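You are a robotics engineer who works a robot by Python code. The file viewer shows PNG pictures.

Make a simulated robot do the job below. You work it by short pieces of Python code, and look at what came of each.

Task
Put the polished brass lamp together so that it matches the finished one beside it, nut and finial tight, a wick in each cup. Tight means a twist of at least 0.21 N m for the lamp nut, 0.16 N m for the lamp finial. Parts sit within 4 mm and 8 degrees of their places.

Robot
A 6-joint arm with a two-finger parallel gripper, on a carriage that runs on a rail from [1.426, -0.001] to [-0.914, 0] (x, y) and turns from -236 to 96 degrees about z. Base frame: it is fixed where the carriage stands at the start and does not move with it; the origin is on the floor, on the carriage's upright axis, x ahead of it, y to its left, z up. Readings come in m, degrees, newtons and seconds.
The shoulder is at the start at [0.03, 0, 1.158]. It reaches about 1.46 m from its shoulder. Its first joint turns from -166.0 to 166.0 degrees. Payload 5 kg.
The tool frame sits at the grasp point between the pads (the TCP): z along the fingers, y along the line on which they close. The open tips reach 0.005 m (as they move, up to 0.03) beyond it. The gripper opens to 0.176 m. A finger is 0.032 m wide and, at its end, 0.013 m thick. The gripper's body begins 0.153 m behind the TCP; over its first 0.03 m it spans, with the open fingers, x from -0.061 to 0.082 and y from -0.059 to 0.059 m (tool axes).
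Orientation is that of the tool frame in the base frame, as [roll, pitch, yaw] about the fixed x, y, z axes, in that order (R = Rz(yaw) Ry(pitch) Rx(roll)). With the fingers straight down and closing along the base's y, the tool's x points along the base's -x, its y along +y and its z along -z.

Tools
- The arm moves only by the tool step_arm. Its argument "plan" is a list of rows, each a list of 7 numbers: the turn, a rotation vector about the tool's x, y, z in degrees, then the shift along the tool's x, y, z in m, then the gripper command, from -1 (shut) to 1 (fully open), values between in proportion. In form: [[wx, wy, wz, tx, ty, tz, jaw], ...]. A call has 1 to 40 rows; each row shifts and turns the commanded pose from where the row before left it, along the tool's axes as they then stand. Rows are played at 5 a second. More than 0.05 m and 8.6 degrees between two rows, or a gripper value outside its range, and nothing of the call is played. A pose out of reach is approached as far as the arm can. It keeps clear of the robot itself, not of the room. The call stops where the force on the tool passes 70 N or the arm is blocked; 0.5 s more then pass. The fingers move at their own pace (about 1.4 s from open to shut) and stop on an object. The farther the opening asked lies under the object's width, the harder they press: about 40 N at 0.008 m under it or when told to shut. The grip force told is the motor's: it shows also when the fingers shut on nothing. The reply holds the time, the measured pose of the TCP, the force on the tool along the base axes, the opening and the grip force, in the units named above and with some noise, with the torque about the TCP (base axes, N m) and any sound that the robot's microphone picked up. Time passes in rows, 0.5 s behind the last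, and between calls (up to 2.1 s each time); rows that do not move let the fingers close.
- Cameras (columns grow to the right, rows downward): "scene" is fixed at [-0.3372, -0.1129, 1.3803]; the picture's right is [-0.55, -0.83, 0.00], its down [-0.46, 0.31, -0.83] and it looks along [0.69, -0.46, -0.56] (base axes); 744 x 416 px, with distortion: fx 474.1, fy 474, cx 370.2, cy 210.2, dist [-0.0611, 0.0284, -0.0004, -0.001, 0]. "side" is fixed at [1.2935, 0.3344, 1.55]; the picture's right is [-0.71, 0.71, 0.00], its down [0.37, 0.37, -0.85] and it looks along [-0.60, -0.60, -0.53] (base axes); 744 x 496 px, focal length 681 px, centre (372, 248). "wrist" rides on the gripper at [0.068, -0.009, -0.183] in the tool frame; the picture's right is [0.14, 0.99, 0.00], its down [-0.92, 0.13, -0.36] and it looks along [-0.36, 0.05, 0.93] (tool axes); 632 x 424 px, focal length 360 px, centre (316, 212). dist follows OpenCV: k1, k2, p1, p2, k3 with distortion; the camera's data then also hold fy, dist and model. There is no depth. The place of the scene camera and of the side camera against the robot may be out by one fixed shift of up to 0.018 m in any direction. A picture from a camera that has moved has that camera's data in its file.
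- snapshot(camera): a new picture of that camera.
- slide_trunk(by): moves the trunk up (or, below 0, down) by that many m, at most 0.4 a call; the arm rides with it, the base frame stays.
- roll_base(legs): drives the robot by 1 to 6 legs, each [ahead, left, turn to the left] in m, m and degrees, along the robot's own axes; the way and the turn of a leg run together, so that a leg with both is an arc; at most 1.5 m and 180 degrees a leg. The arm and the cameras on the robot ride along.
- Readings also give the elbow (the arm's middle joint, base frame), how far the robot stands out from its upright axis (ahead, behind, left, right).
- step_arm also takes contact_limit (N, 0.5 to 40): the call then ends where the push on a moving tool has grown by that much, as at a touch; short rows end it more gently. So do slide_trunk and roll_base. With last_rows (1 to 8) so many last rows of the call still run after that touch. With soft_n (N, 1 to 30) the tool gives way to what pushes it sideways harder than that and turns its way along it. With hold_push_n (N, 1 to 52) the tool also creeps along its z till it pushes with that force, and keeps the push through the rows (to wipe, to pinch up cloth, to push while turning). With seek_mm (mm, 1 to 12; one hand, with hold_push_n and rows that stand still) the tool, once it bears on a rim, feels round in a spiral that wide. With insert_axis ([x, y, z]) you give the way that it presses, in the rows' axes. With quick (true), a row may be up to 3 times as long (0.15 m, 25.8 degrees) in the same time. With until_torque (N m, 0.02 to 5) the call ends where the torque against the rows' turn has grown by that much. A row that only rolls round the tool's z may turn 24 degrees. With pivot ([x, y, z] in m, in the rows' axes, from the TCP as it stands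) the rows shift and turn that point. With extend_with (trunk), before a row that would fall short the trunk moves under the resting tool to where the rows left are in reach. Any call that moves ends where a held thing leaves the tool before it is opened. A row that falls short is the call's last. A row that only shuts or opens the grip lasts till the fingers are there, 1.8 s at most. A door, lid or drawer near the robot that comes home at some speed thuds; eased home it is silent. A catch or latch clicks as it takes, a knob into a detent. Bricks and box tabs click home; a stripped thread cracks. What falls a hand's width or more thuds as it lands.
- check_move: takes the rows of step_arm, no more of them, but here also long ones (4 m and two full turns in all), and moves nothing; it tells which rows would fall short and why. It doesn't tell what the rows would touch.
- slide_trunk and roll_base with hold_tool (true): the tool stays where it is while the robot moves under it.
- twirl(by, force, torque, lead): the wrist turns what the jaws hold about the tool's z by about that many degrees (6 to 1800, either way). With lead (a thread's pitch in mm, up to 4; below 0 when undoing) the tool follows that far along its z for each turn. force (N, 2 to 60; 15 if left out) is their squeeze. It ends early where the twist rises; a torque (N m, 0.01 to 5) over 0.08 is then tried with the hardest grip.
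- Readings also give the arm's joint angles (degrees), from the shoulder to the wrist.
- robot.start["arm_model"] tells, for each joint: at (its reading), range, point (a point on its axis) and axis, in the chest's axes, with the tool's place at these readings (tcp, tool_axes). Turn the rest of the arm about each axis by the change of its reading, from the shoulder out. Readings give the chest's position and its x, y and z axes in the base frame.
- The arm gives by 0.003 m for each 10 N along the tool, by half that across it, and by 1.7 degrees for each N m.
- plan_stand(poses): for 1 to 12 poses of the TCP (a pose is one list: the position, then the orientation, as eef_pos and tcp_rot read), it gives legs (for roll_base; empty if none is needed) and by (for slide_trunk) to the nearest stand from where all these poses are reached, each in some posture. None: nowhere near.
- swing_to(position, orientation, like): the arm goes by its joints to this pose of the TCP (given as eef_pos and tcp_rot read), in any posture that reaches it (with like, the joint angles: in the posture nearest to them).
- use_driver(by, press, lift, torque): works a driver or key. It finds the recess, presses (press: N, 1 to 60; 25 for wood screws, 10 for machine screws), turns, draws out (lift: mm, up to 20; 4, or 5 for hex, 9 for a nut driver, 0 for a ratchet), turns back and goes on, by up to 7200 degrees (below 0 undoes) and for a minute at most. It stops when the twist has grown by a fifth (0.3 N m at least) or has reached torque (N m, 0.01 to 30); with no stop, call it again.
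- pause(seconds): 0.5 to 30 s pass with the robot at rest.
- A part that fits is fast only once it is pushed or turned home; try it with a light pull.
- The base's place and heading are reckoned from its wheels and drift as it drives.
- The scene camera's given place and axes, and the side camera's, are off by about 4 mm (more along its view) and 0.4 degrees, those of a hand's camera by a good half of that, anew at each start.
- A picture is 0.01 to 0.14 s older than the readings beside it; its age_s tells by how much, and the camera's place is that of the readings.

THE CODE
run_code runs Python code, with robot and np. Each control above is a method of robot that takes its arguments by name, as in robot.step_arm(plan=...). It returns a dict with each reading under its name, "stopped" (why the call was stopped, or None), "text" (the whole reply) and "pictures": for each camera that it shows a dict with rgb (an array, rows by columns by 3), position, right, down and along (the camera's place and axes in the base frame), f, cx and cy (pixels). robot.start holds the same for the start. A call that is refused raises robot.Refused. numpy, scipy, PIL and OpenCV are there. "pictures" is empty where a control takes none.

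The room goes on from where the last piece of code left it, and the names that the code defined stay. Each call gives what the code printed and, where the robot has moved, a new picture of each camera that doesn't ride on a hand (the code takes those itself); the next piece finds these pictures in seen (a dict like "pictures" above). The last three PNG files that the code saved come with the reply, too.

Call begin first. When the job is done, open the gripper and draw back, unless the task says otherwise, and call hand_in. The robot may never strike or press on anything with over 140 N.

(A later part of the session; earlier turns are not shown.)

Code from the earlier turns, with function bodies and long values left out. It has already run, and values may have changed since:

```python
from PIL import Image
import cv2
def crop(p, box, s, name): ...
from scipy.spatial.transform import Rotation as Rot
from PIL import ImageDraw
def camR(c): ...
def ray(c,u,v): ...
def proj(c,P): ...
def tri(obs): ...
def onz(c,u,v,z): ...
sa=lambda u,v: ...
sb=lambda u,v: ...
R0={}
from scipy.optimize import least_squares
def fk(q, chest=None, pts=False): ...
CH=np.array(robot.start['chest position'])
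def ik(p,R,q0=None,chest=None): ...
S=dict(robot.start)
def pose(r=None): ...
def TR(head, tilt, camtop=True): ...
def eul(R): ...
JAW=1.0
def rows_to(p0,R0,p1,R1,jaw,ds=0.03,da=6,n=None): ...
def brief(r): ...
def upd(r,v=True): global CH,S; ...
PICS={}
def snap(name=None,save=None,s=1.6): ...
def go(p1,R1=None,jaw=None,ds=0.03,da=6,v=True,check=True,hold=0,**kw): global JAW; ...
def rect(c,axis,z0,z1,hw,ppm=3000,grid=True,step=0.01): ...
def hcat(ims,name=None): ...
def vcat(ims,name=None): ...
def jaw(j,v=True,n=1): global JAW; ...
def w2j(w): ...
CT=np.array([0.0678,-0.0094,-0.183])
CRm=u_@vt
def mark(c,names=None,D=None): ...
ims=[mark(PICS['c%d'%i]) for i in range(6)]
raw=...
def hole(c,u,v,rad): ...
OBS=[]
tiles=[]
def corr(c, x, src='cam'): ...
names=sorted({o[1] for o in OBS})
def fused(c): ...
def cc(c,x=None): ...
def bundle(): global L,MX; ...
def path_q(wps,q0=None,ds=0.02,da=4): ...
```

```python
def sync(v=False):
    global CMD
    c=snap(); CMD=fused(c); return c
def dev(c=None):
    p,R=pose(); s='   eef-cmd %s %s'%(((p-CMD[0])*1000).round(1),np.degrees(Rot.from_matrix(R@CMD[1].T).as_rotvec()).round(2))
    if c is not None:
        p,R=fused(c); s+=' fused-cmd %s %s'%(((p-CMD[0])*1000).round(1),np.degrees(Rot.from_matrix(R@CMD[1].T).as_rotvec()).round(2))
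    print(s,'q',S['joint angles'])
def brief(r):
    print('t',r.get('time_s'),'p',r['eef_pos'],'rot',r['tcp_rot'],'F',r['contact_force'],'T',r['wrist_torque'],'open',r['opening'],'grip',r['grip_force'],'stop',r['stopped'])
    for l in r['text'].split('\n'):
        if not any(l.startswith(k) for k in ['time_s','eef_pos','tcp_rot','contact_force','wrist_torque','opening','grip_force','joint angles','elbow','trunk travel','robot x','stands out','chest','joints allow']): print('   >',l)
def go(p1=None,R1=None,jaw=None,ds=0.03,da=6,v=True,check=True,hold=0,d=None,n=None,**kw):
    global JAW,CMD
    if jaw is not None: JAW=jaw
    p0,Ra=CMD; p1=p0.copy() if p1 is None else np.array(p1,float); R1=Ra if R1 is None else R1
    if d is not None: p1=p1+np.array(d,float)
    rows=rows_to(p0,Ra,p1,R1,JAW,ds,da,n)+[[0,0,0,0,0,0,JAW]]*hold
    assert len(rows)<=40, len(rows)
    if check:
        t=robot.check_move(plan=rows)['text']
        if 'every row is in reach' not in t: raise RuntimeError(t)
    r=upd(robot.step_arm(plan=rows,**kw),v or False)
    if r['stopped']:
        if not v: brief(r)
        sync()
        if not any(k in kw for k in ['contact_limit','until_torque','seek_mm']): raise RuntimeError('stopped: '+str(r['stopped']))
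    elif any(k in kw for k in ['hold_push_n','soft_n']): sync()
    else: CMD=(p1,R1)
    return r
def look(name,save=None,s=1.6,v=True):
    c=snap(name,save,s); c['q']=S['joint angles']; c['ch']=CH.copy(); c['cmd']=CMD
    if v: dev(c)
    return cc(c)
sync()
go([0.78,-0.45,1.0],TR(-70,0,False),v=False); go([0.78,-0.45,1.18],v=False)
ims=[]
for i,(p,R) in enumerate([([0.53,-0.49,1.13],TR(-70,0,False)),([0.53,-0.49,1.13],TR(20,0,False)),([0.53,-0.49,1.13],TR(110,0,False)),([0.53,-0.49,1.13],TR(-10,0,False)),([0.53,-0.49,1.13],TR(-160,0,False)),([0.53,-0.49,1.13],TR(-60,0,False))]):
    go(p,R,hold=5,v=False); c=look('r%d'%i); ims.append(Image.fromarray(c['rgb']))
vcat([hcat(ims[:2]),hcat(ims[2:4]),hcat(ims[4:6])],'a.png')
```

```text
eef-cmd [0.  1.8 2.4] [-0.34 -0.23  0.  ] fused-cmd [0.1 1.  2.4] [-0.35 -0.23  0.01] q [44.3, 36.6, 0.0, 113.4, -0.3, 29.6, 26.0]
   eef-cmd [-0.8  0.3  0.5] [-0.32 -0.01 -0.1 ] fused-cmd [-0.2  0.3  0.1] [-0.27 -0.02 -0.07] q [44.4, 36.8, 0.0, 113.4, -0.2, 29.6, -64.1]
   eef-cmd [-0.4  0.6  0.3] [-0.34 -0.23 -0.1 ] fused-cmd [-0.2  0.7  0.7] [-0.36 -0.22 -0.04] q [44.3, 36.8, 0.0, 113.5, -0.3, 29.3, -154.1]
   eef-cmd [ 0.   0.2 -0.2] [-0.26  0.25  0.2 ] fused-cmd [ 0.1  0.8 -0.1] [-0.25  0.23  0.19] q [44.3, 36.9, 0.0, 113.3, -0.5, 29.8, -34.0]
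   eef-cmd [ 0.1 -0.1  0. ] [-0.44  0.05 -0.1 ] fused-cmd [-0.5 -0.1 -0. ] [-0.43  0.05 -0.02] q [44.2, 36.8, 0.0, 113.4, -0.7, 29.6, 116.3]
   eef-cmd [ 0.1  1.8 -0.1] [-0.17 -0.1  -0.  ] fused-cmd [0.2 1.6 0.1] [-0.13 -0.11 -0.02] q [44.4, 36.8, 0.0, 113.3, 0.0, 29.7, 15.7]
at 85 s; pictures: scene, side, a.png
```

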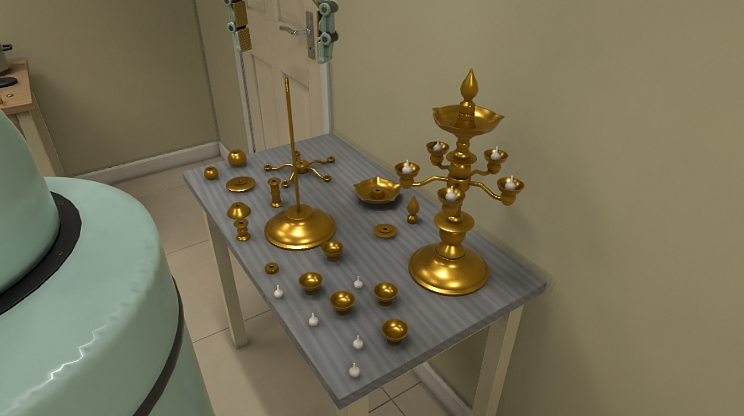

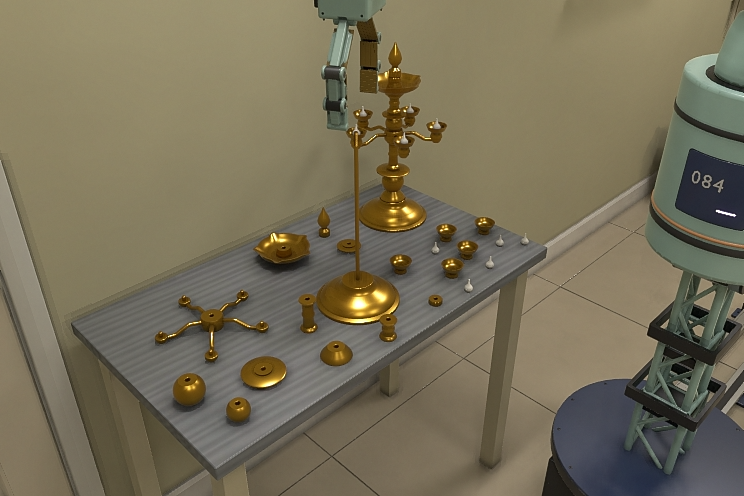

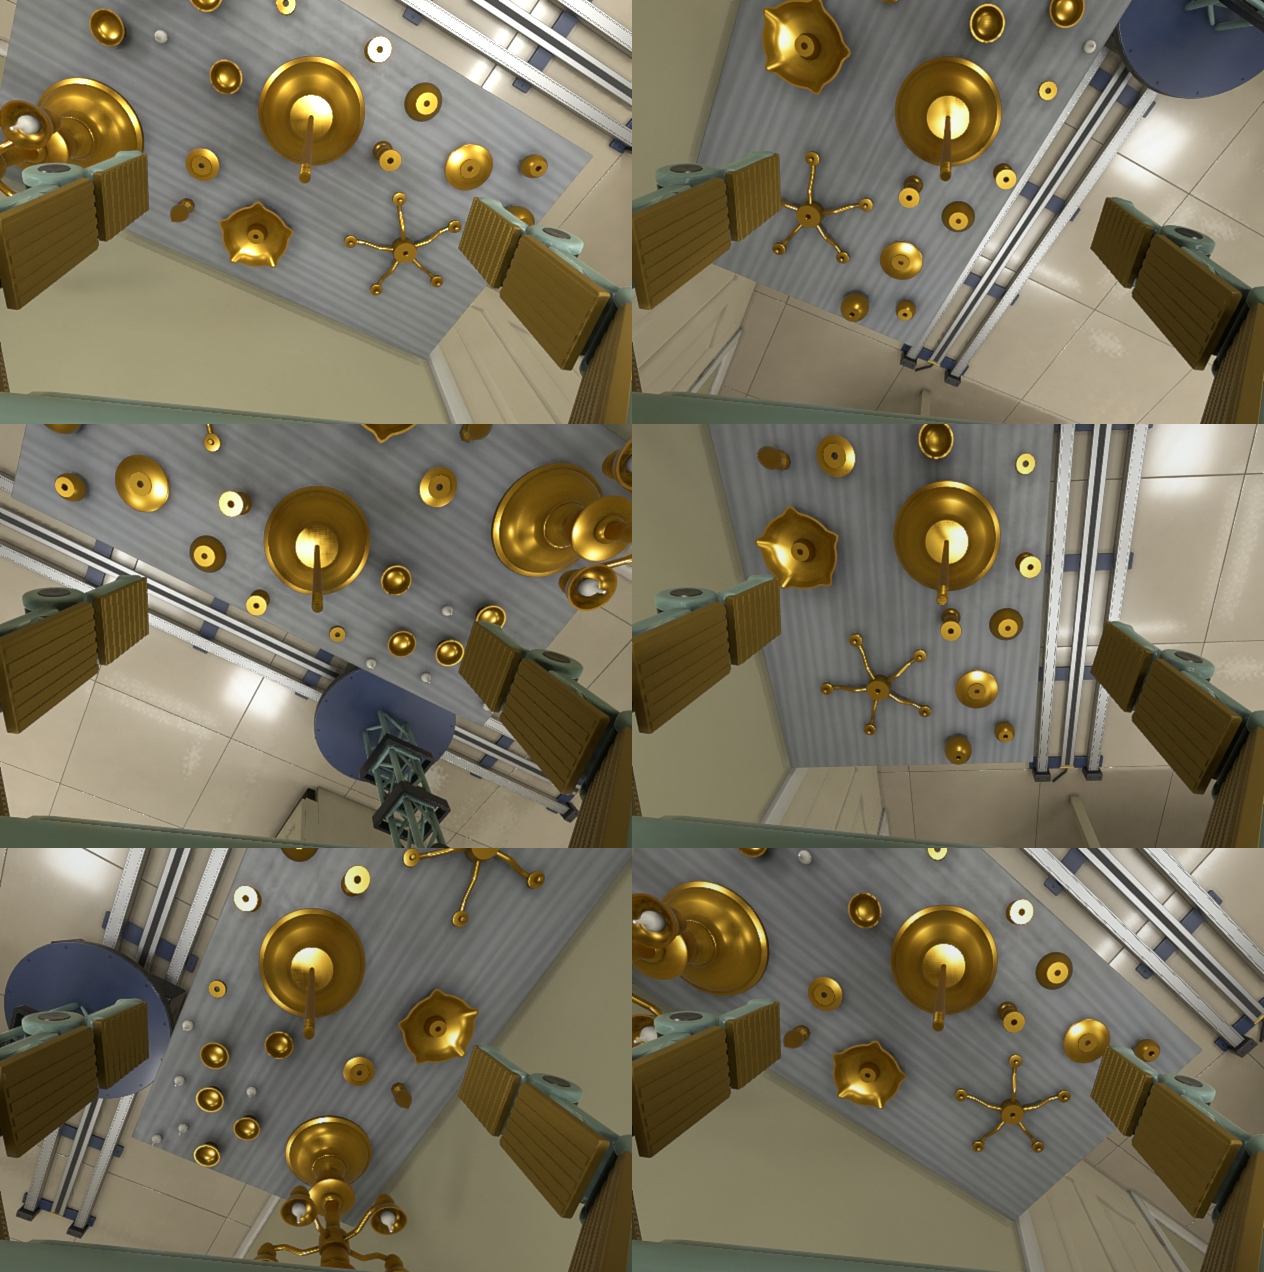

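```python
def circ(p,r,n=48):
    a=np.linspace(0,2*np.pi,n+1); return np.array(p)+np.stack([r*np.cos(a),r*np.sin(a),0*a],1)
def zoom(c,ctr,half,s,curves=(),col=(255,0,0),ticks=False):
    ctr=np.array(ctr,float)
    u,v=proj(c,ctr)[0] if len(ctr)==3 else ctr
    hx,hy=(half,half) if np.isscalar(half) else half
    u0,v0=round(u)-hx,round(v)-hy
    M=np.array([[1/s,0,u0],[0,1/s,v0]]); im=Image.fromarray(cv2.warpAffine(c['rgb'],M,(int(2*hx*s),int(2*hy*s)),flags=cv2.INTER_CUBIC|cv2.WARP_INVERSE_MAP))
    dr=ImageDraw.Draw(im)
    for cv in curves:
        q=(proj(c,cv)-(u0,v0))*s
        if len(q)==1: x,y=q[0]; dr.line([(x-4,y),(x+4,y)],fill=col); dr.line([(x,y-4),(x,y+4)],fill=col)
        else:
            for x,y in q: dr.ellipse([x-0.6,y-0.6,x+0.6,y+0.6],fill=col)
    dr.text((2,2),'%d,%d x%g'%(u0,v0,s),fill=(0,255,255))
    return im
for i in range(6):
    k='r%d'%i; c=cc(PICS[k])
    for n in ['spoolL','cone','spoolS','discL','discS','nut','spider','dish']:
        u,v=proj(c,L[n])[0]
        if not(10<u<620 and 10<v<380): continue
        if (u<165 and v>140) or (u>445 and v>190): continue
        dep=(L[n]-c['position'])@c['along']; u2,v2=hole(c,u,v,0.0048*360/dep)
        if np.hypot(u2-u,v2-v)<2: OBS.append((k,n,u2,v2))
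bundle()
rod=np.array([0.5265,-0.4895,1.081])
ims=[zoom(cc(PICS['r%d'%i]),rod,16,12,[circ(rod,0.004,24),rod[None]]) for i in range(6)]
vcat([hcat(ims[:3]),hcat(ims[3:])],'a.png')
b=np.array([0.5265,-0.4895,0.767])
ims=[zoom(cc(PICS['r%d'%i]),b,64,3,[circ(b,0.031),b[None],circ([*b[:2],0.718],0.084)]) for i in range(6)]
vcat([hcat(ims[:3]),hcat(ims[3:])],'b.png')
```

```text
rms 0.32021599793255145 [ 0.3205  0.1029 -0.1983] [1.1625 3.5388 3.0364]
   c0 [ 0.21 -0.09] [0.13 0.18]
   c1 [ 0.1  -0.02] [0.12 0.23]
   c2 [-0.19 -0.24] [0.14 0.16]
   c3 [0.95 0.06] [0.29 0.16]
   c4 [-0.67  0.22] [0.1  0.09]
   c5 [-0.14 -0.02] [0.07 0.13]
   r0 [-0.    0.12] [0.07 0.08]
   r1 [0.22 0.31] [0.13 0.12]
   r2 [ 0.09 -0.21] [0.09 0.09]
   r3 [-0.03  0.12] [0.08 0.07]
   r4 [-0.27 -0.26] [0.09 0.18]
   r5 [-0.49  0.35] [0.06 0.07]
   s1 [-0.12 -0.17] [0.07 0.09]
   s2 [ 0.17 -0.16] [0.06 0.11]
   ballL [ 0.9222 -0.4828  0.7609] [11.  -4.1 -0.1]
   ballS [ 0.8873 -0.393   0.747 ] [10.3 -4.4 -0.1]
   cone [ 0.6739 -0.3928  0.7399] [12.1 -6.3 -1.8]
   discL [ 0.7986 -0.4451  0.7307] [10.6 -5.6 -1.7]
   discS [ 0.4028 -0.6478  0.7307] [11.8 -5.8  0.5]
   dish [ 0.5348 -0.7175  0.7455] [11.8 -5.6  0.1]
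   nut [ 0.4231 -0.3717  0.7298] [11.6 -7.3 -1.9]
   spider [ 0.7845 -0.6241  0.7427] [10.8 -3.3 -0.1]
   spoolL [ 0.6579 -0.4885  0.787 ] [11.4 -5.  -3.1]
   spoolS [ 0.5683 -0.3639  0.7596] [11.4 -6.8 -2.9]
at 85 s; pictures: a.png, b.png
```

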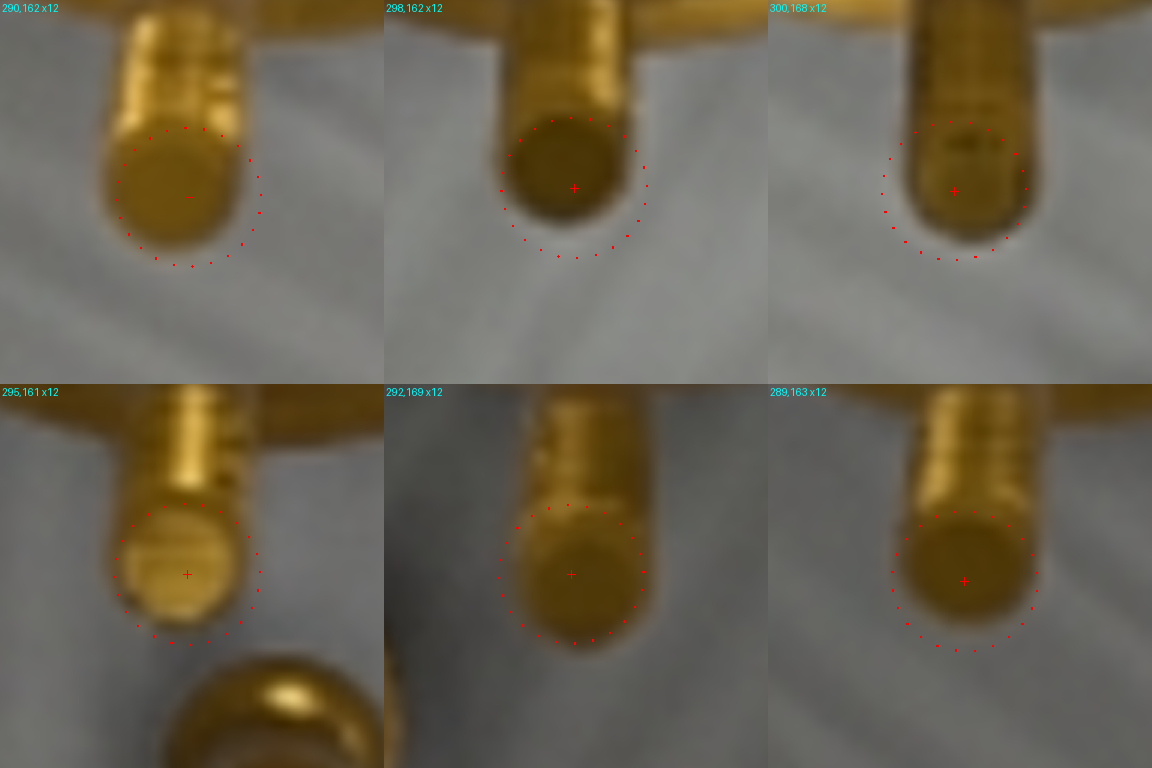

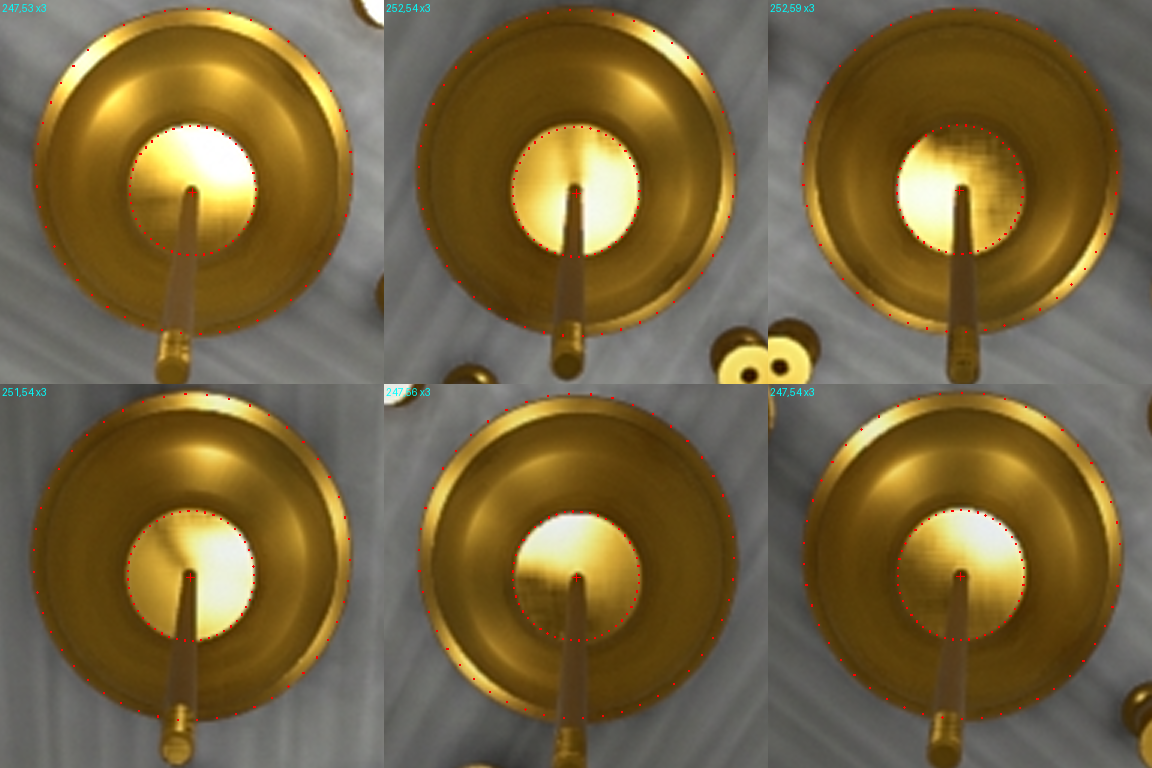

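```python
R0['rod']=rod.copy()
for k,uv in zip(range(6),[(304.25,178.25),(312.9,176.25),(317,183.4),(309.9,176.3),(308.7,186.4),(305.7,178.5)]): OBS.append(('r%d'%k,'rod',*uv))
import io,contextlib
with contextlib.redirect_stdout(io.StringIO()): bundle()
print(L['rod'],np.degrees(MX[:3]),MX[3:])
OFF=np.array([0.0115,-0.006,-0.001]); ZT=0.717
REF=np.array([0.222,-0.683])
def tipz(w): return np.interp(w,[0,0.06,0.08,0.1,0.12,0.15,0.176],[0.030,0.030,0.029,0.027,0.024,0.016,0.008])
def handpts(w):
    P=[];tz=tipz(w)
    for s in (-1,1):
        for x in (-0.016,0,0.016):
            for z in np.arange(0,0.095,0.008):
                for y in (0,0.013 if z<0.02 else 0.026): P.append([x,s*(w/2+y),tz-z])
            for a in np.linspace(0,1,8):
                for y in (0,0.028): P.append([x*1.2,s*((w/2+0.004)*(1-a)+0.032*a+y),(tz-0.095)*(1-a)-0.153*a])
    for z in (-0.153,-0.18,-0.21,-0.24):
        for x in np.linspace(-0.061 if z>-0.17 else -0.075,0.061,7):
            for y in np.linspace(-0.059,0.059,7): P.append([x,y,z])
    for x in (0.07,0.085,0.1):
        for y in (-0.03,-0.01,0.01):
            for z in (-0.17,-0.2,-0.23): P.append([x,y,z])
    for z in (-0.27,-0.3,-0.333,-0.37):
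        for a in np.arange(0,6.28,0.5): P.append([0.085*np.cos(a),0.085*np.sin(a),z])
    return np.array(P)
OB={'rod':(*L['rod'][:2],0.004,ZT,1.082),'base':(*L['rod'][:2],0.084,ZT,0.73),'base2':(*L['rod'][:2],0.065,ZT,0.752),'base3':(*L['rod'][:2],0.04,ZT,0.767),
 'ref':(*REF,0.135,0.91,0.985),'refd':(*REF,0.068,1.03,1.065),'reff':(*REF,0.04,ZT,1.145),'refb':(*REF,0.084,ZT,0.76)}
for n,r_,h in [('cone',.03,None),('ballL',.026,None),('ballS',.019,None),('discL',.039,None),('discS',.027,None),('spoolL',.016,None),('spoolS',.016,None),('nut',.014,None),('spider',.115,None),('dish',.067,0.75)]:
    OB[n]=(*L[n][:2],r_,ZT,h or L[n][2])
for n in R0:
    if n.startswith('cup'): OB[n]=(*(R0[n]+OFF)[:2],0.024,ZT,0.748)
    if n.startswith('wick'): OB[n]=(*(R0[n]+OFF)[:2],0.009,ZT,0.748)
OB['finial']=(*(R0['finial']+OFF)[:2],0.015,ZT,0.793)
def cyl_d(P,o):
    dr=np.hypot(P[:,0]-o[0],P[:,1]-o[1])-o[2]; dz=np.maximum(o[3]-P[:,2],P[:,2]-o[4])
    return np.where((dr<0)&(dz<0),np.maximum(dr,dz),np.hypot(np.maximum(dr,0),np.maximum(dz,0)))
def clear(p,R,w,q=None,skip=(),top=3):
    P=handpts(w)@R.T+p; d={n:cyl_d(P,o).min() for n,o in OB.items() if n not in skip}
    d['table']=P[:,2].min()-ZT; d['wall']=P[:,1].min()+0.84
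    if q is not None:
        _,_,J=fk(q,pts=True); A=np.linspace(J[3],J[4],10)
        for n in ('rod','reff','refd'): d['arm-'+n]=cyl_d(A,OB[n]).min()-0.085
    return [(n,int(round(v*1000))) for n,v in sorted(d.items(),key=lambda a:a[1])[:top]]
qn=[35,50,0,110,70,-30,-20]
for hd in (-80,-95,-110):
    print('heading',hd); R=TR(hd,32,False)
    for z in (1.13,1.0,0.9,0.80):
        p=np.array([*L['rod'][:2],z]); q,ok=ik(p,R,qn); print('  rod',z,q,ok,clear(p,R,0.06,q))
    for n,w in [('cone',.075),('ballL',.07),('discL',.092),('spoolL',.05)]:
        p=np.array([*L[n][:2],0.753]); q,ok=ik(p,R,qn); print('  ',n,q,ok,clear(p,R,w,q,skip=(n,)))
```

```text
[ 0.5259 -0.4901  1.0805] [ 0.3181  0.0911 -0.2104] [0.0011 0.0034 0.0031]
heading -80
  rod 1.13 [ 34.2  35.2   0.  131.5  66.5 -24.5 -23.4] True [('rod', 30), ('ref', 215), ('refd', 244)]
  rod 1.0 [ 34.2  48.4   0.  131.3  46.1 -31.8  -0.4] True [('rod', 26), ('ref', 168), ('arm-rod', 180)]
  rod 0.9 [ 34.2  58.7   0.  128.6  38.7 -37.4   8.6] True [('rod', 25), ('base3', 99), ('spoolL', 108)]
  rod 0.8 [ 34.2  68.5   0.  124.   34.9 -41.6  13.5] True [('base3', -1), ('base2', 14), ('rod', 25)]
   cone [ 19.7  72.5   0.  110.7  56.1 -33.7   5. ] True [('table', 3), ('spoolS', 25), ('base', 36)]
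   ballL [ 19.7  79.9   0.   70.9 111.7 -29.7 -58.6] True [('table', 3), ('spider', 26), ('discL', 34)]
   discL [ 20.2  74.6   0.   92.5  81.2 -27.6 -24.5] True [('table', 4), ('ballS', 13), ('spider', 30)]
   spoolL [ 27.8  72.7   0.  107.7  51.8 -32.2   0.5] True [('table', 2), ('base', 9), ('base2', 14)]
heading -95
  rod 1.13 [ 31.6  36.6   0.  126.8  91.8 -28.3 -32.6] True [('rod', 30), ('ref', 215), ('refd', 245)]
  rod 1.0 [ 31.6  49.    0.  126.6  70.2 -30.3  -7.9] True [('rod', 26), ('ref', 172), ('arm-rod', 179)]
  rod 0.9 [ 31.6  58.7   0.  124.1  59.6 -33.3   4.5] True [('rod', 25), ('base3', 99), ('spoolL', 108)]
  rod 0.8 [ 31.6  68.2   0.  119.6  53.6 -36.1  11.9] True [('base3', -1), ('base2', 14), ('rod', 25)]
   cone [ 18.2  72.8   0.  105.3  79.8 -31.6  -3.5] True [('table', 3), ('spoolS', 28), ('base', 36)]
   ballL [ 18.7  82.7   0.   62.  127.  -40.1 -60.6] True [('table', 3), ('discL', 30), ('spider', 31)]
   discL [ 19.   76.    0.   86.  105.3 -32.2 -34.3] True [('table', 4), ('ballS', 23), ('ballL', 29)]
   spoolL [ 25.9  73.1   0.  102.5  76.  -30.7  -8.1] True [('table', 2), ('base', 9), ('base2', 16)]
heading -110
  rod 1.13 [ 30.2  38.3   0.  121.3 111.8 -34.2 -37.8] True [('rod', 30), ('ref', 217), ('refd', 247)]
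  rod 1.0 [ 30.2  49.9   0.  121.   94.5 -31.5 -17.3] True [('rod', 26), ('ref', 176), ('arm-rod', 179)]
  rod 0.9 [ 30.2  59.1   0.  118.6  83.5 -31.7  -4.4] True [('rod', 25), ('base3', 99), ('spoolL', 111)]
  rod 0.8 [ 30.2  68.2   0.  114.3  75.9 -32.5   4.6] True [('base3', -1), ('base2', 14), ('rod', 25)]
   cone [ 17.9  73.5   0.   99.1 103.6 -33.  -13.6] True [('table', 3), ('spoolS', 30), ('discL', 36)]
   ballL [ 18.4  86.6   0.   50.5 138.  -52.3 -59.3] True [('table', 3), ('discL', 33), ('ballS', 33)]
   discL [ 18.6  77.9   0.   78.4 123.7 -39.6 -39.2] True [('table', 4), ('spider', 30), ('ballL', 31)]
   spoolL [ 25.1  74.    0.   96.3 100.4 -32.5 -18.3] True [('table', 2), ('base', 7), ('base2', 14)]
at 85 s; pictures: none, as the robot has not moved
```

```python
def swing(p,R,like):
    q,ok=ik(np.array(p,float),R,like); assert ok,q
    r=upd(robot.swing_to(position=[float(x) for x in p],orientation=[float(x) for x in eul(R)],like=[float(x) for x in q]))
    global CMD
    CMD=(np.array(p,float),R); upd(robot.pause(seconds=0.5),False); dev(snap())
go(d=[0,0,0.08],v=False); go([0.74,-0.30,1.18],v=False)
RT=TR(-90,32,False)
swing([0.74,-0.28,1.1],RT,qn)
_=path_q([CMD,([0.74,-0.28,0.90],TR(-90,65,False)),([0.74,-0.29,0.775],TR(-90,65,False))])
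go([0.74,-0.28,0.90],TR(-90,65,False),v=False); go([0.74,-0.29,0.775],hold=4); c=look('low1','a.png',2)
hcat([rect(c,L[n],0.70,0.80,0.045,4000) for n in ['cone','discL','spoolL']],'b.png')
```

```text
t 93.4 p [0.7396, -0.28, 1.1013] rot [179.7, 31.9, 89.9] F [0.4, -1.1, 0.1] T [0.03, -0.01, 0.02] open 0.1758 grip 0.0 stop None
   eef-cmd [-0.1  0.   1.2] [ 0.1  -0.17  0.11] fused-cmd [-0.  0.  1.] [ 0.16 -0.2   0.12] q [8.4, 43.8, 0.0, 112.0, 117.8, -36.1, -43.1]
  wp [ 0.74 -0.28  0.9 ] [ -1.8  72.6   0.  103.5  93.5 -65.2  -4.2] True min|q6| 38.1
  wp [ 0.74  -0.29   0.775] [ -0.9  83.5   0.   94.8  91.7 -65.   -1.9] True min|q6| 65.0
t 97.6 p [0.7389, -0.2897, 0.774] rot [179.4, 64.9, 89.4] F [-0.4, 0.5, 0.0] T [-0.02, -0.01, -0.01] open 0.1758 grip 0.1 stop None
   > mean force: [-0.17, -0.05, -0.55]
   eef-cmd [-1.1  0.3 -1. ] [ 0.1  -0.25 -0.06] fused-cmd [-0.9  0.3 -0.6] [ 0.09 -0.26 -0.03] q [-1.0, 83.5, 0.0, 94.8, 91.7, -65.0, -1.5]
at 98 s; pictures: scene, side, a.png, b.png
```

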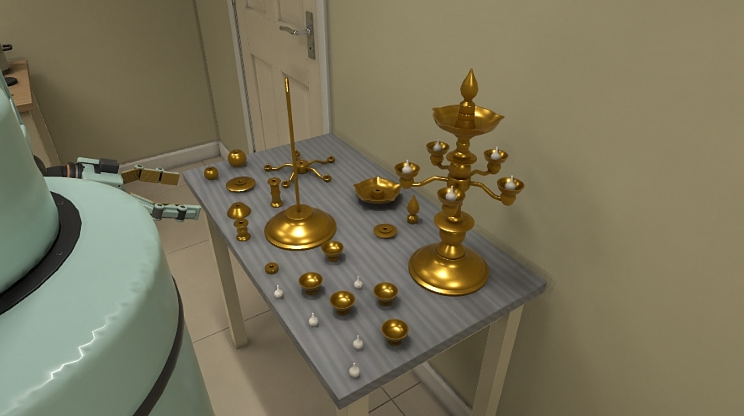

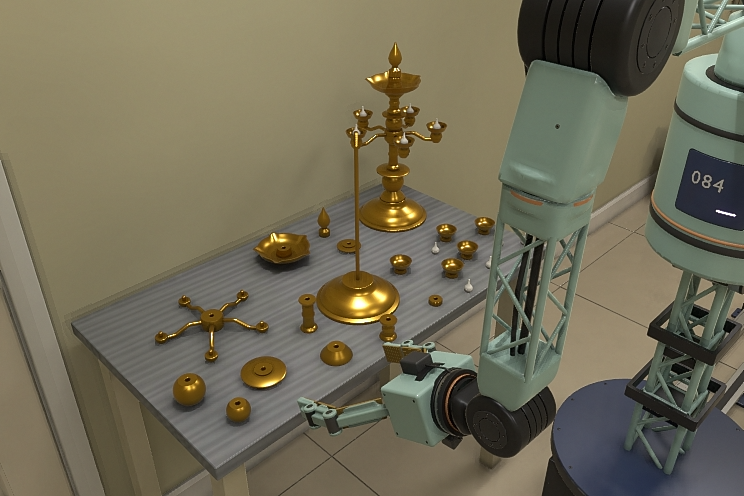

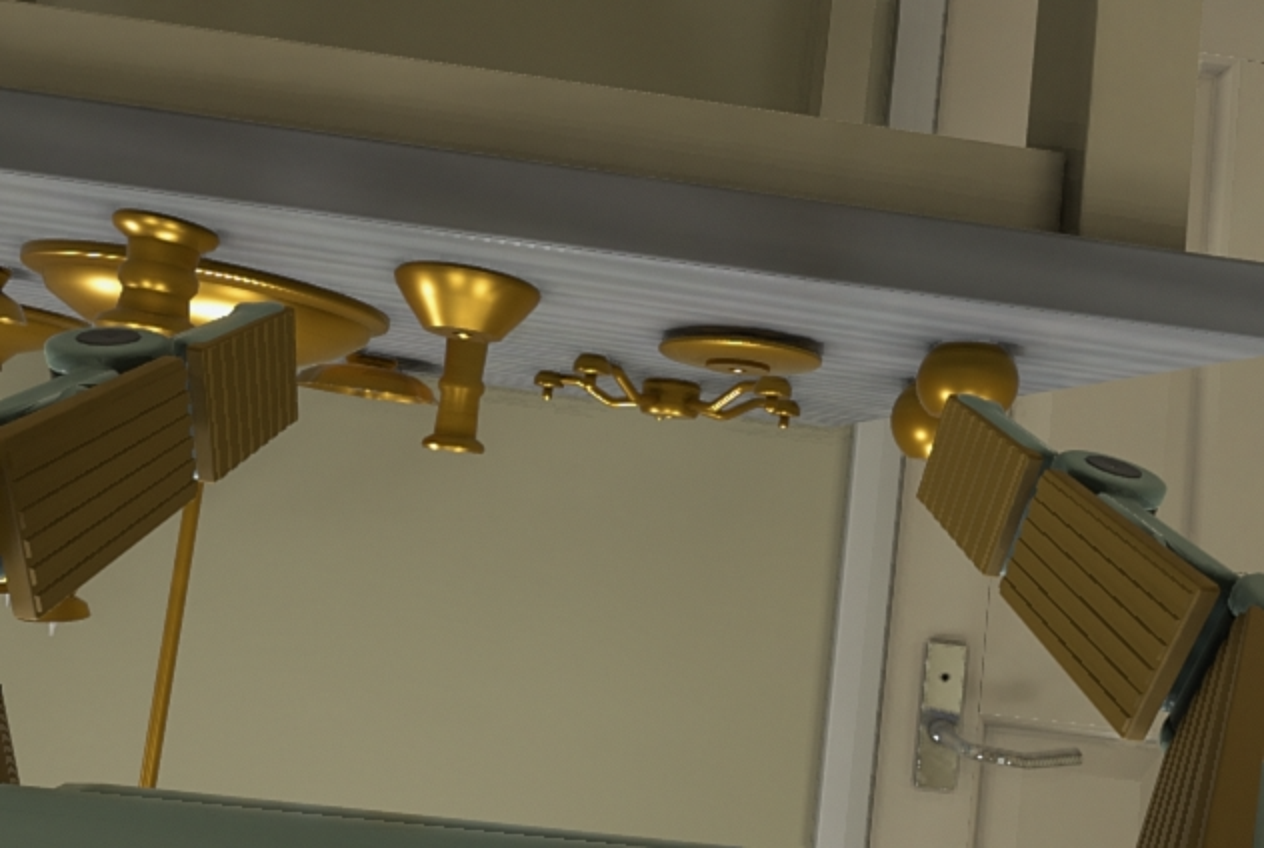

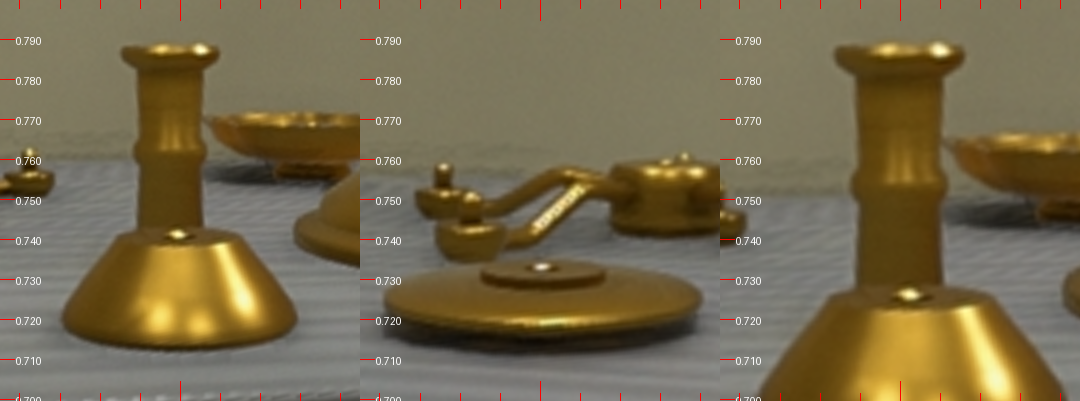

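```python
go([0.72,-0.30,0.88],v=False); go([0.674,-0.3888,0.86],RT,jaw=w2j(0.074),v=False)
go([0.674,-0.3888,0.785],hold=4); c=look('cone0')
ims=[zoom(c,L['cone'],(100,70),3,[L['cone'][None],circ([*L['cone'][:2],0.720],0.0295),circ(L['cone'],0.0155)])]
go([0.674,-0.3888,0.760],hold=3,v=False)
go([0.674,-0.3888,0.745],ds=0.001,contact_limit=3); c=look('cone1')
ims.append(zoom(c,L['cone'],(100,70),3,[L['cone'][None],circ([*L['cone'][:2],0.720],0.0295),circ(L['cone'],0.0155)]))
hcat(ims,'a.png'); print(CMD[0])
```

```text
t 102.1 p [0.6742, -0.3887, 0.7837] rot [-179.9, 31.9, 90.1] F [0.3, 0.5, -0.5] T [0.0, -0.03, -0.02] open 0.0743 grip 0.0 stop None
   > mean force: [0.03, 0.06, -0.21]
   eef-cmd [ 0.2  0.1 -1.3] [0.1  0.08 0.05] fused-cmd [ 0.8 -0.3 -0.5] [0.11 0.02 0.09] q [18.3, 69.8, 0.0, 109.2, 73.2, -31.6, -1.8]
t 102.9 p [0.6734, -0.3889, 0.7739] rot [-179.5, 31.7, 90.2] F [-1.6, 1.7, 3.8] T [0.02, 0.22, -0.14] open 0.0785 grip 1.3 stop stopped in row 2: the force on the tool passed its limit at 94 N (the readings are from after the stop); the commanded pose is now the measured one
   > stops so far: 1, the hardest at 94 N
   > stopped in row 2: the force on the tool passed its limit at 94 N (the readings are from after the stop); the commanded pose is now the measured one
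Traceback (most recent call last):
  File "code18", line 5, in <module>
    go([0.674,-0.3888,0.760],hold=3,v=False)
    ~~^^^^^^^^^^^^^^^^^^^^^^^^^^^^^^^^^^^^^^
  File "code14", line 28, in go
    if not any(k in kw for k in ['contact_limit','until_torque','seek_mm']): raise RuntimeError('stopped: '+str(r['stopped']))
                                                                             ^^^^^^^^^^^^^^^^^^^^^^^^^^^^^^^^^^^^^^^^^^^^^^^^^
RuntimeError: stopped: stopped in row 2: the force on the tool passed its limit at 94 N (the readings are from after the stop); the commanded pose is now the measured one
at 103 s; hardest force stop 94 N; pictures: scene, side
```

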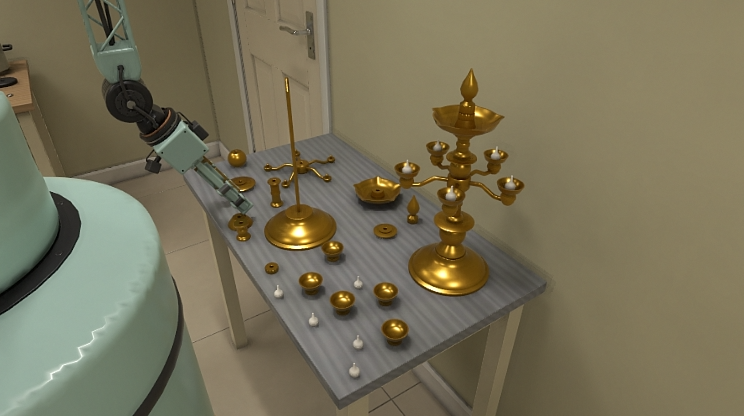

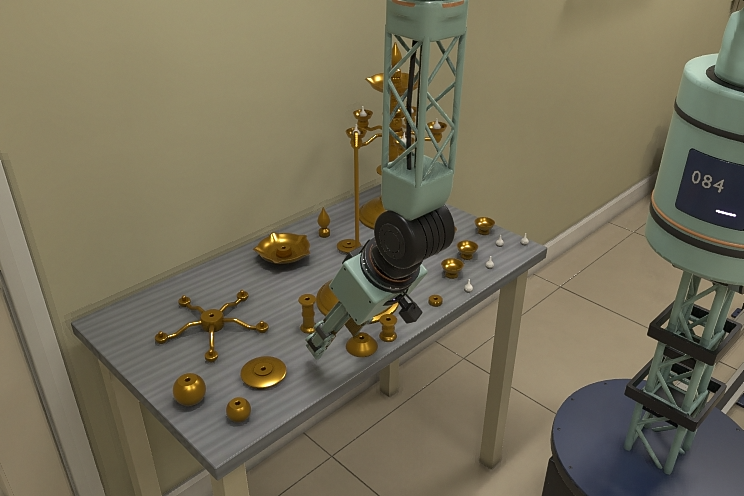

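```python
c=look('bump')
hcat([zoom(cc(PICS['cone0']),(316,212),(316,212),1,[L['cone'][None],circ([*L['cone'][:2],0.720],0.0295),circ(L['cone'],0.0155)]),zoom(c,(316,212),(316,212),1,[L['cone'][None],circ([*L['cone'][:2],0.720],0.0295),circ(L['cone'],0.0155)])],'a.png')
hcat([zoom(seen['side'],(350,320),(80,70),4),zoom(seen['scene'],(235,195),(70,70),4)],'b.png')
print(L['cone'],CMD)
```

```text
eef-cmd [-0.7  0.1 -0.3] [-0.08 -0.05  0.04] fused-cmd [0. 0. 0.] [0. 0. 0.] q [18.4, 70.7, 0.0, 108.3, 74.0, -31.3, -2.7]
[ 0.6739 -0.3928  0.7399] (array([ 0.6741, -0.389 ,  0.7742]), array([[-0.0029,  1.    , -0.008 ],
       [ 0.8515, -0.0017, -0.5243],
       [-0.5243, -0.0083, -0.8515]]))
at 103 s; pictures: a.png, b.png
```

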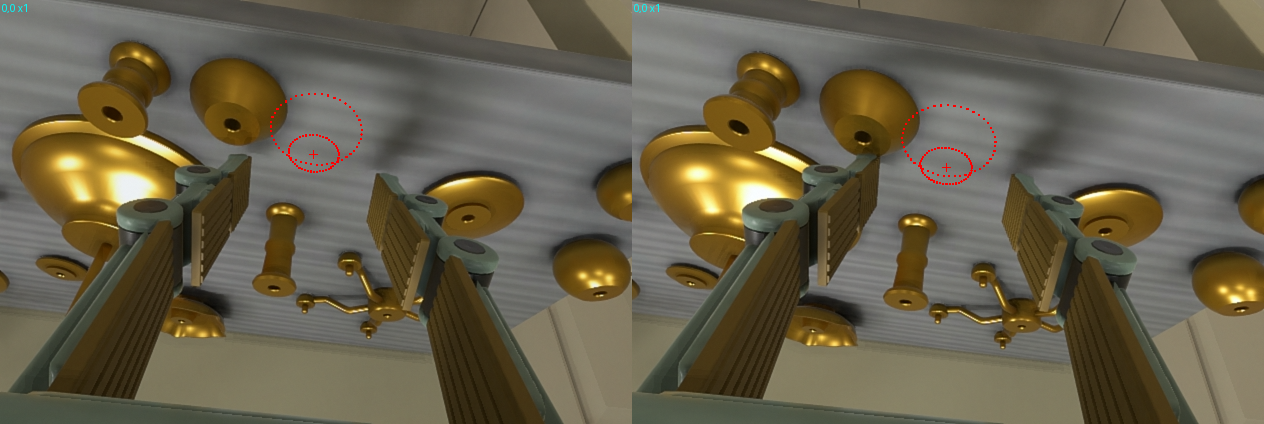

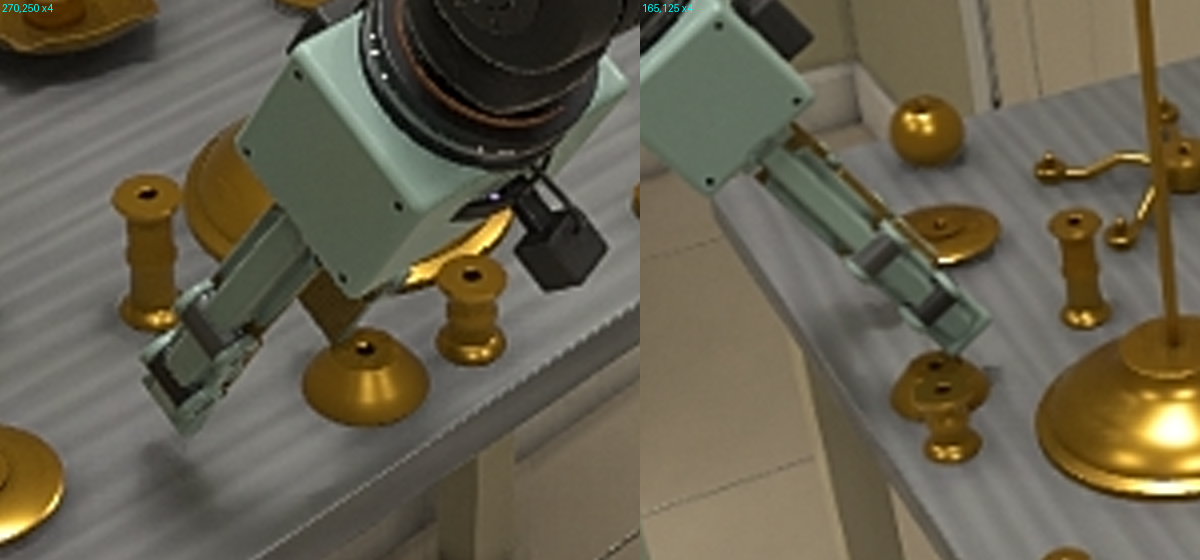

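```python
go(d=[0,0,0.06],ds=0.015,hold=3); c1=look('b1')
go([0.64,-0.36,0.90],TR(-120,25,False),hold=4); c2=look('b2')
def allm(c,s=1.9):
    cur=[L[n][None] for n in L]+[np.array([[o[0],o[1],o[4]]]) for n,o in OB.items() if n[:3] in('cup','wic','fin')]
    cur=[p for p in cur if (p[0]-c['position'])@c['along']>0.05]
    return zoom(c,(316,212),(316,212),s,cur)
allm(c1).save('a.png'); allm(c2).save('b.png')
```

```text
t 104.7 p [0.6736, -0.3909, 0.835] rot [-179.8, 31.6, 89.9] F [-0.1, -0.5, -0.5] T [-0.02, 0.05, 0.02] open 0.073 grip 0.1 stop None
   > mean force: [-0.24, -0.23, 0.27]
   > stops so far: 1, the hardest at 94 N
   eef-cmd [-0.5 -1.9  0.8] [ 0.02 -0.3  -0.11] fused-cmd [-1.3 -1.6  1.1] [-0.05 -0.38 -0.05] q [18.4, 65.4, 0.0, 111.7, 76.4, -31.0, -5.5]
t 106.8 p [0.6392, -0.359, 0.8991] rot [179.8, 25.3, 60.0] F [0.4, 0.0, -0.6] T [-0.04, 0.02, 0.01] open 0.073 grip 0.1 stop None
   > mean force: [-0.3, 0.18, 0.28]
   > stops so far: 1, the hardest at 94 N
   eef-cmd [-0.8  1.  -0.9] [-0.35 -0.01  0.08] fused-cmd [-0.6  0.6 -0.7] [-0.3  -0.09  0.06] q [19.2, 59.0, 0.0, 109.4, 121.6, -29.4, -23.3]
at 107 s; pictures: scene, side, a.png, b.png
```

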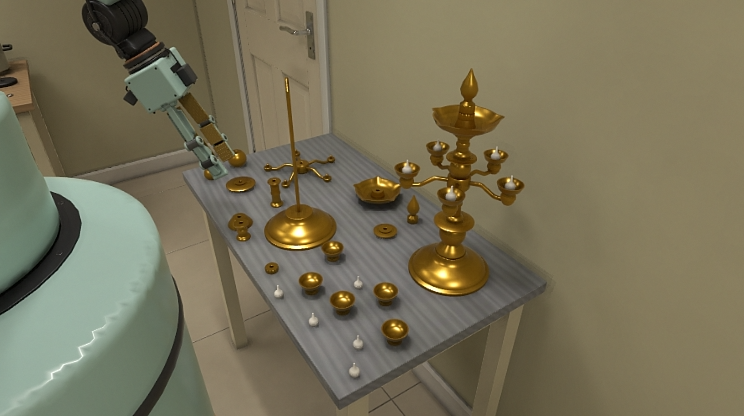

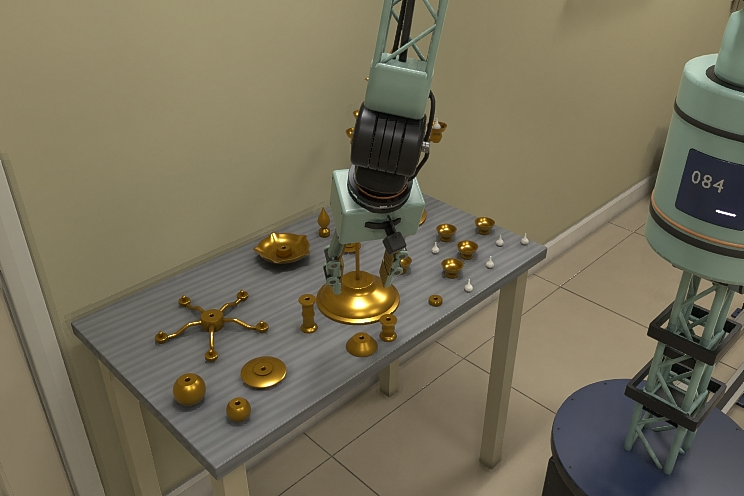

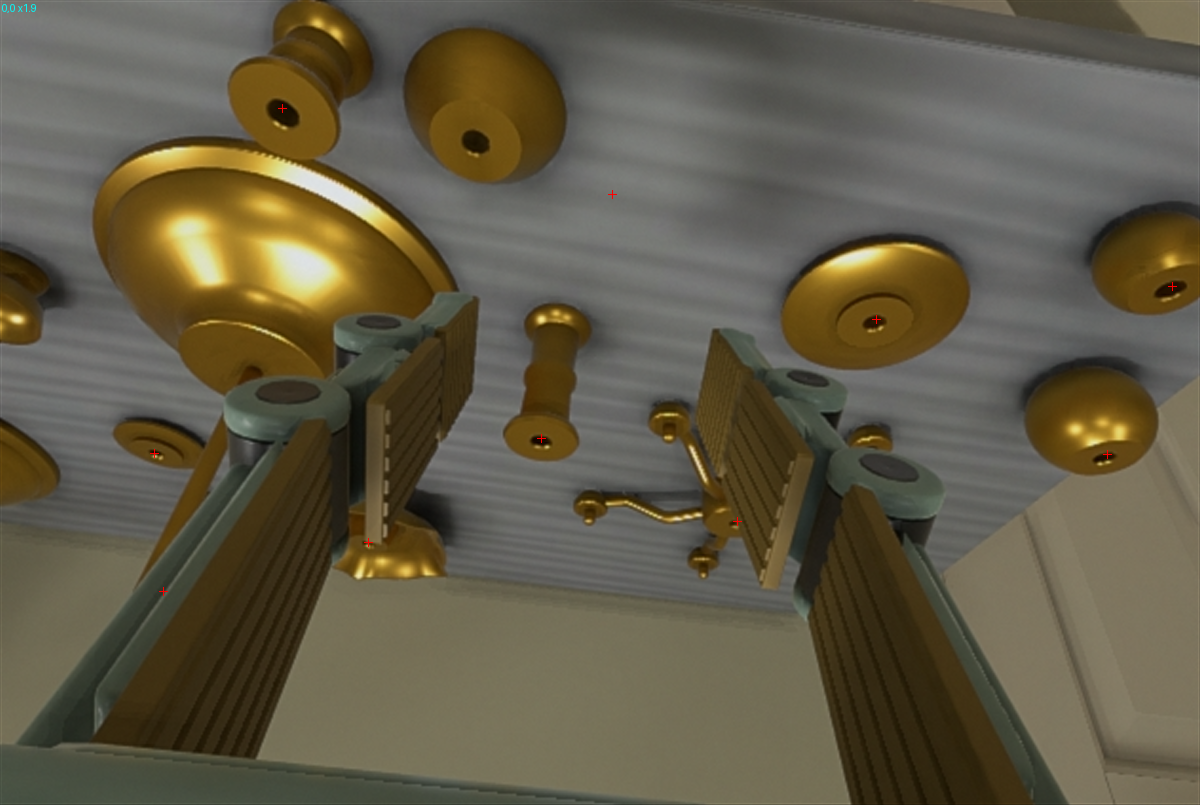

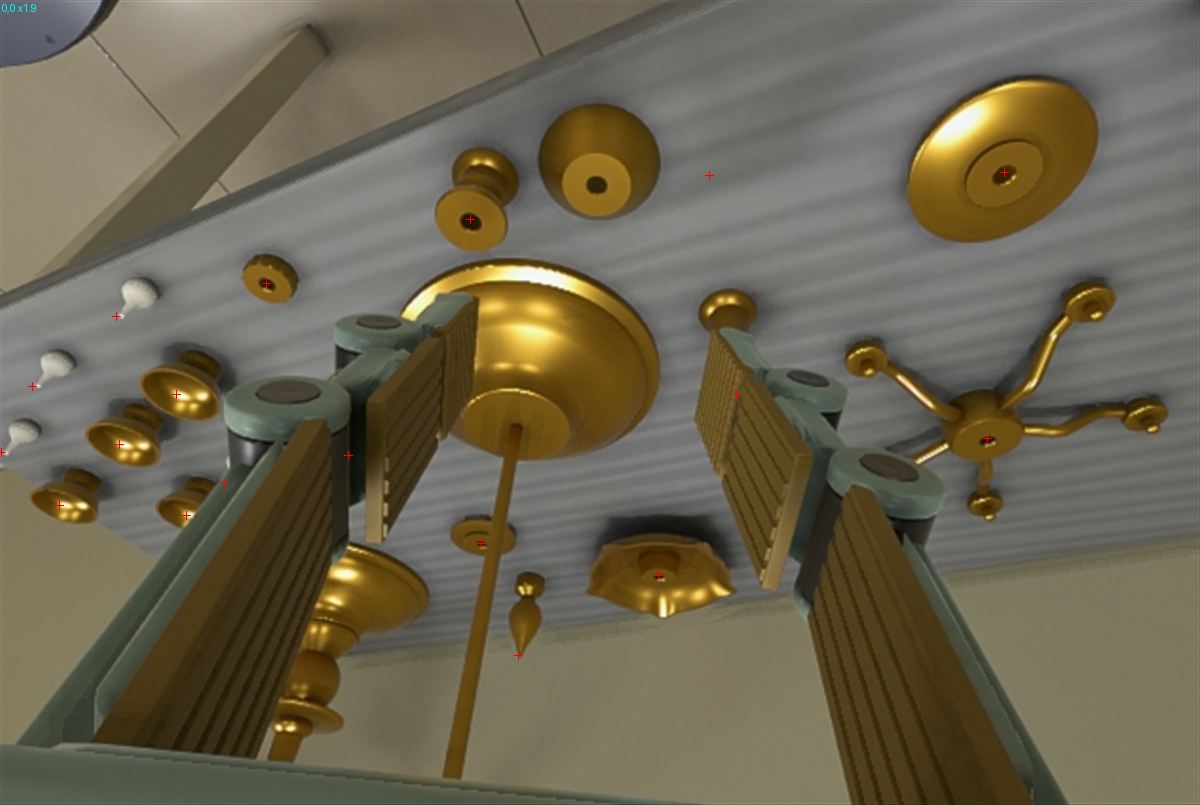

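```python
def addobs(k,ns,tol=4):
    c=cc(PICS[k])
    for n in ns:
        u,v=proj(c,L[n])[0]; dep=(L[n]-c['position'])@c['along']; u2,v2=hole(c,u,v,0.0048*360/dep)
        if np.hypot(u2-u,v2-v)<tol: OBS.append((k,n,u2,v2))
        else: print('skip',k,n)
addobs('b1',['spoolS','spoolL','discL','ballS','ballL']); addobs('b2',['spoolS','discL','nut','spider']); addobs('cone0',['spoolS','discL'])
R0['cone2']=np.array([0.625,-0.372,0.74])
for k,uv in [('b1',(476/1.9,142/1.9)),('b2',(596/1.9,185/1.9)),('cone0',(232,125))]:
    c=cc(PICS[k]); OBS.append((k,'cone2',*hole(c,*uv,0.0048*360/((R0['cone2']-c['position'])@c['along']))))
bundle()
L['cone']=L.pop('cone2'); OB['cone']=(*L['cone'][:2],0.03,ZT,0.741)
for hd in (-90,-120,-135,-150,-45,-30):
    R=TR(hd,32,False); h=np.array([np.cos(np.radians(hd)),np.sin(np.radians(hd)),0]); p=np.array([*L['cone'][:2],0.753])-0.004*h
    q,ok=ik(p,R); print(hd,q,ok,clear(p,R,0.07,q,skip=('cone',),top=4))
```

```text
rms 0.39791382926554464 [ 0.3069  0.0888 -0.1692] [1.1161 3.4852 1.3495]
   b1 [ 0.53 -0.42] [0.26 0.18]
   b2 [ 0.2  -0.11] [0.22 0.19]
   c0 [ 0.24 -0.16] [0.12 0.18]
   c1 [ 0.13 -0.18] [0.14 0.2 ]
   c2 [-0.1  -0.25] [0.1  0.19]
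   c3 [ 0.83 -0.01] [0.23 0.14]
   c4 [-0.83  0.29] [0.12 0.15]
   c5 [-0.37  0.76] [0.28 0.34]
   cone0 [-0.67  0.4 ] [0.52 0.35]
   r0 [-0.03  0.18] [0.16 0.11]
   r1 [0.26 0.25] [0.17 0.16]
   r2 [ 0.1  -0.16] [0.17 0.1 ]
   r3 [-0.08  0.04] [0.09 0.22]
   r4 [-0.34 -0.24] [0.17 0.16]
   r5 [-0.7   0.46] [0.36 0.18]
   s1 [-0.21 -0.2 ] [0.06 0.08]
   s2 [ 0.13 -0.16] [0.06 0.13]
   ballL [ 0.9221 -0.4827  0.7623] [11.  -4.   1.3]
   ballS [ 0.8871 -0.3929  0.7486] [10.1 -4.3  1.5]
   cone [ 0.6738 -0.3927  0.7414] [12.  -6.3 -0.3]
   cone2 [ 0.6234 -0.3797  0.738 ] [-1.6 -7.7 -2. ]
   discL [ 0.7984 -0.445   0.7322] [10.4 -5.5 -0.2]
   discS [ 0.4028 -0.648   0.732 ] [11.8 -5.9  1.7]
   dish [ 0.5349 -0.7175  0.7471] [11.9 -5.6  1.7]
   nut [ 0.4229 -0.3715  0.7304] [11.4 -7.1 -1.3]
   rod [ 0.5259 -0.4901  1.0821] [-0.6 -0.6  1.1]
   spider [ 0.7845 -0.6241  0.7441] [10.8 -3.3  1.4]
   spoolL [ 0.6577 -0.4884  0.7885] [11.3 -5.  -1.6]
   spoolS [ 0.5682 -0.3639  0.7609] [11.3 -6.8 -1.6]
-90 [ 18.4  72.4   0.  113.9  62.7 -34.5  10.6] True [('spoolS', -10), ('table', 3), ('base', 16), ('base2', 34)]
-120 [ 18.   73.1   0.  102.  109.3 -33.3  -8.7] True [('spoolS', -8), ('table', 3), ('base', 36), ('spoolL', 47)]
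-135 [ 19.2  74.    0.   95.9 128.3 -37.4 -15.1] True [('spoolS', -13), ('table', 3), ('spoolL', 41), ('base', 41)]
-150 [ 21.   75.1   0.   90.  142.7 -42.8 -17.1] True [('spoolS', 0), ('table', 3), ('base', 31), ('spoolL', 36)]
-45 [ 28.3  73.5   0.  124.9  11.5 -49.9   6.8] True [('table', 3), ('spoolS', 8), ('base', 11), ('base2', 22)]
-30 [ 33.4  73.6   0.  125.5  -2.3 -51.1  -1.4] True [('table', 3), ('base', 10), ('spoolS', 18), ('base2', 19)]
at 107 s; pictures: none, as the robot has not moved
```

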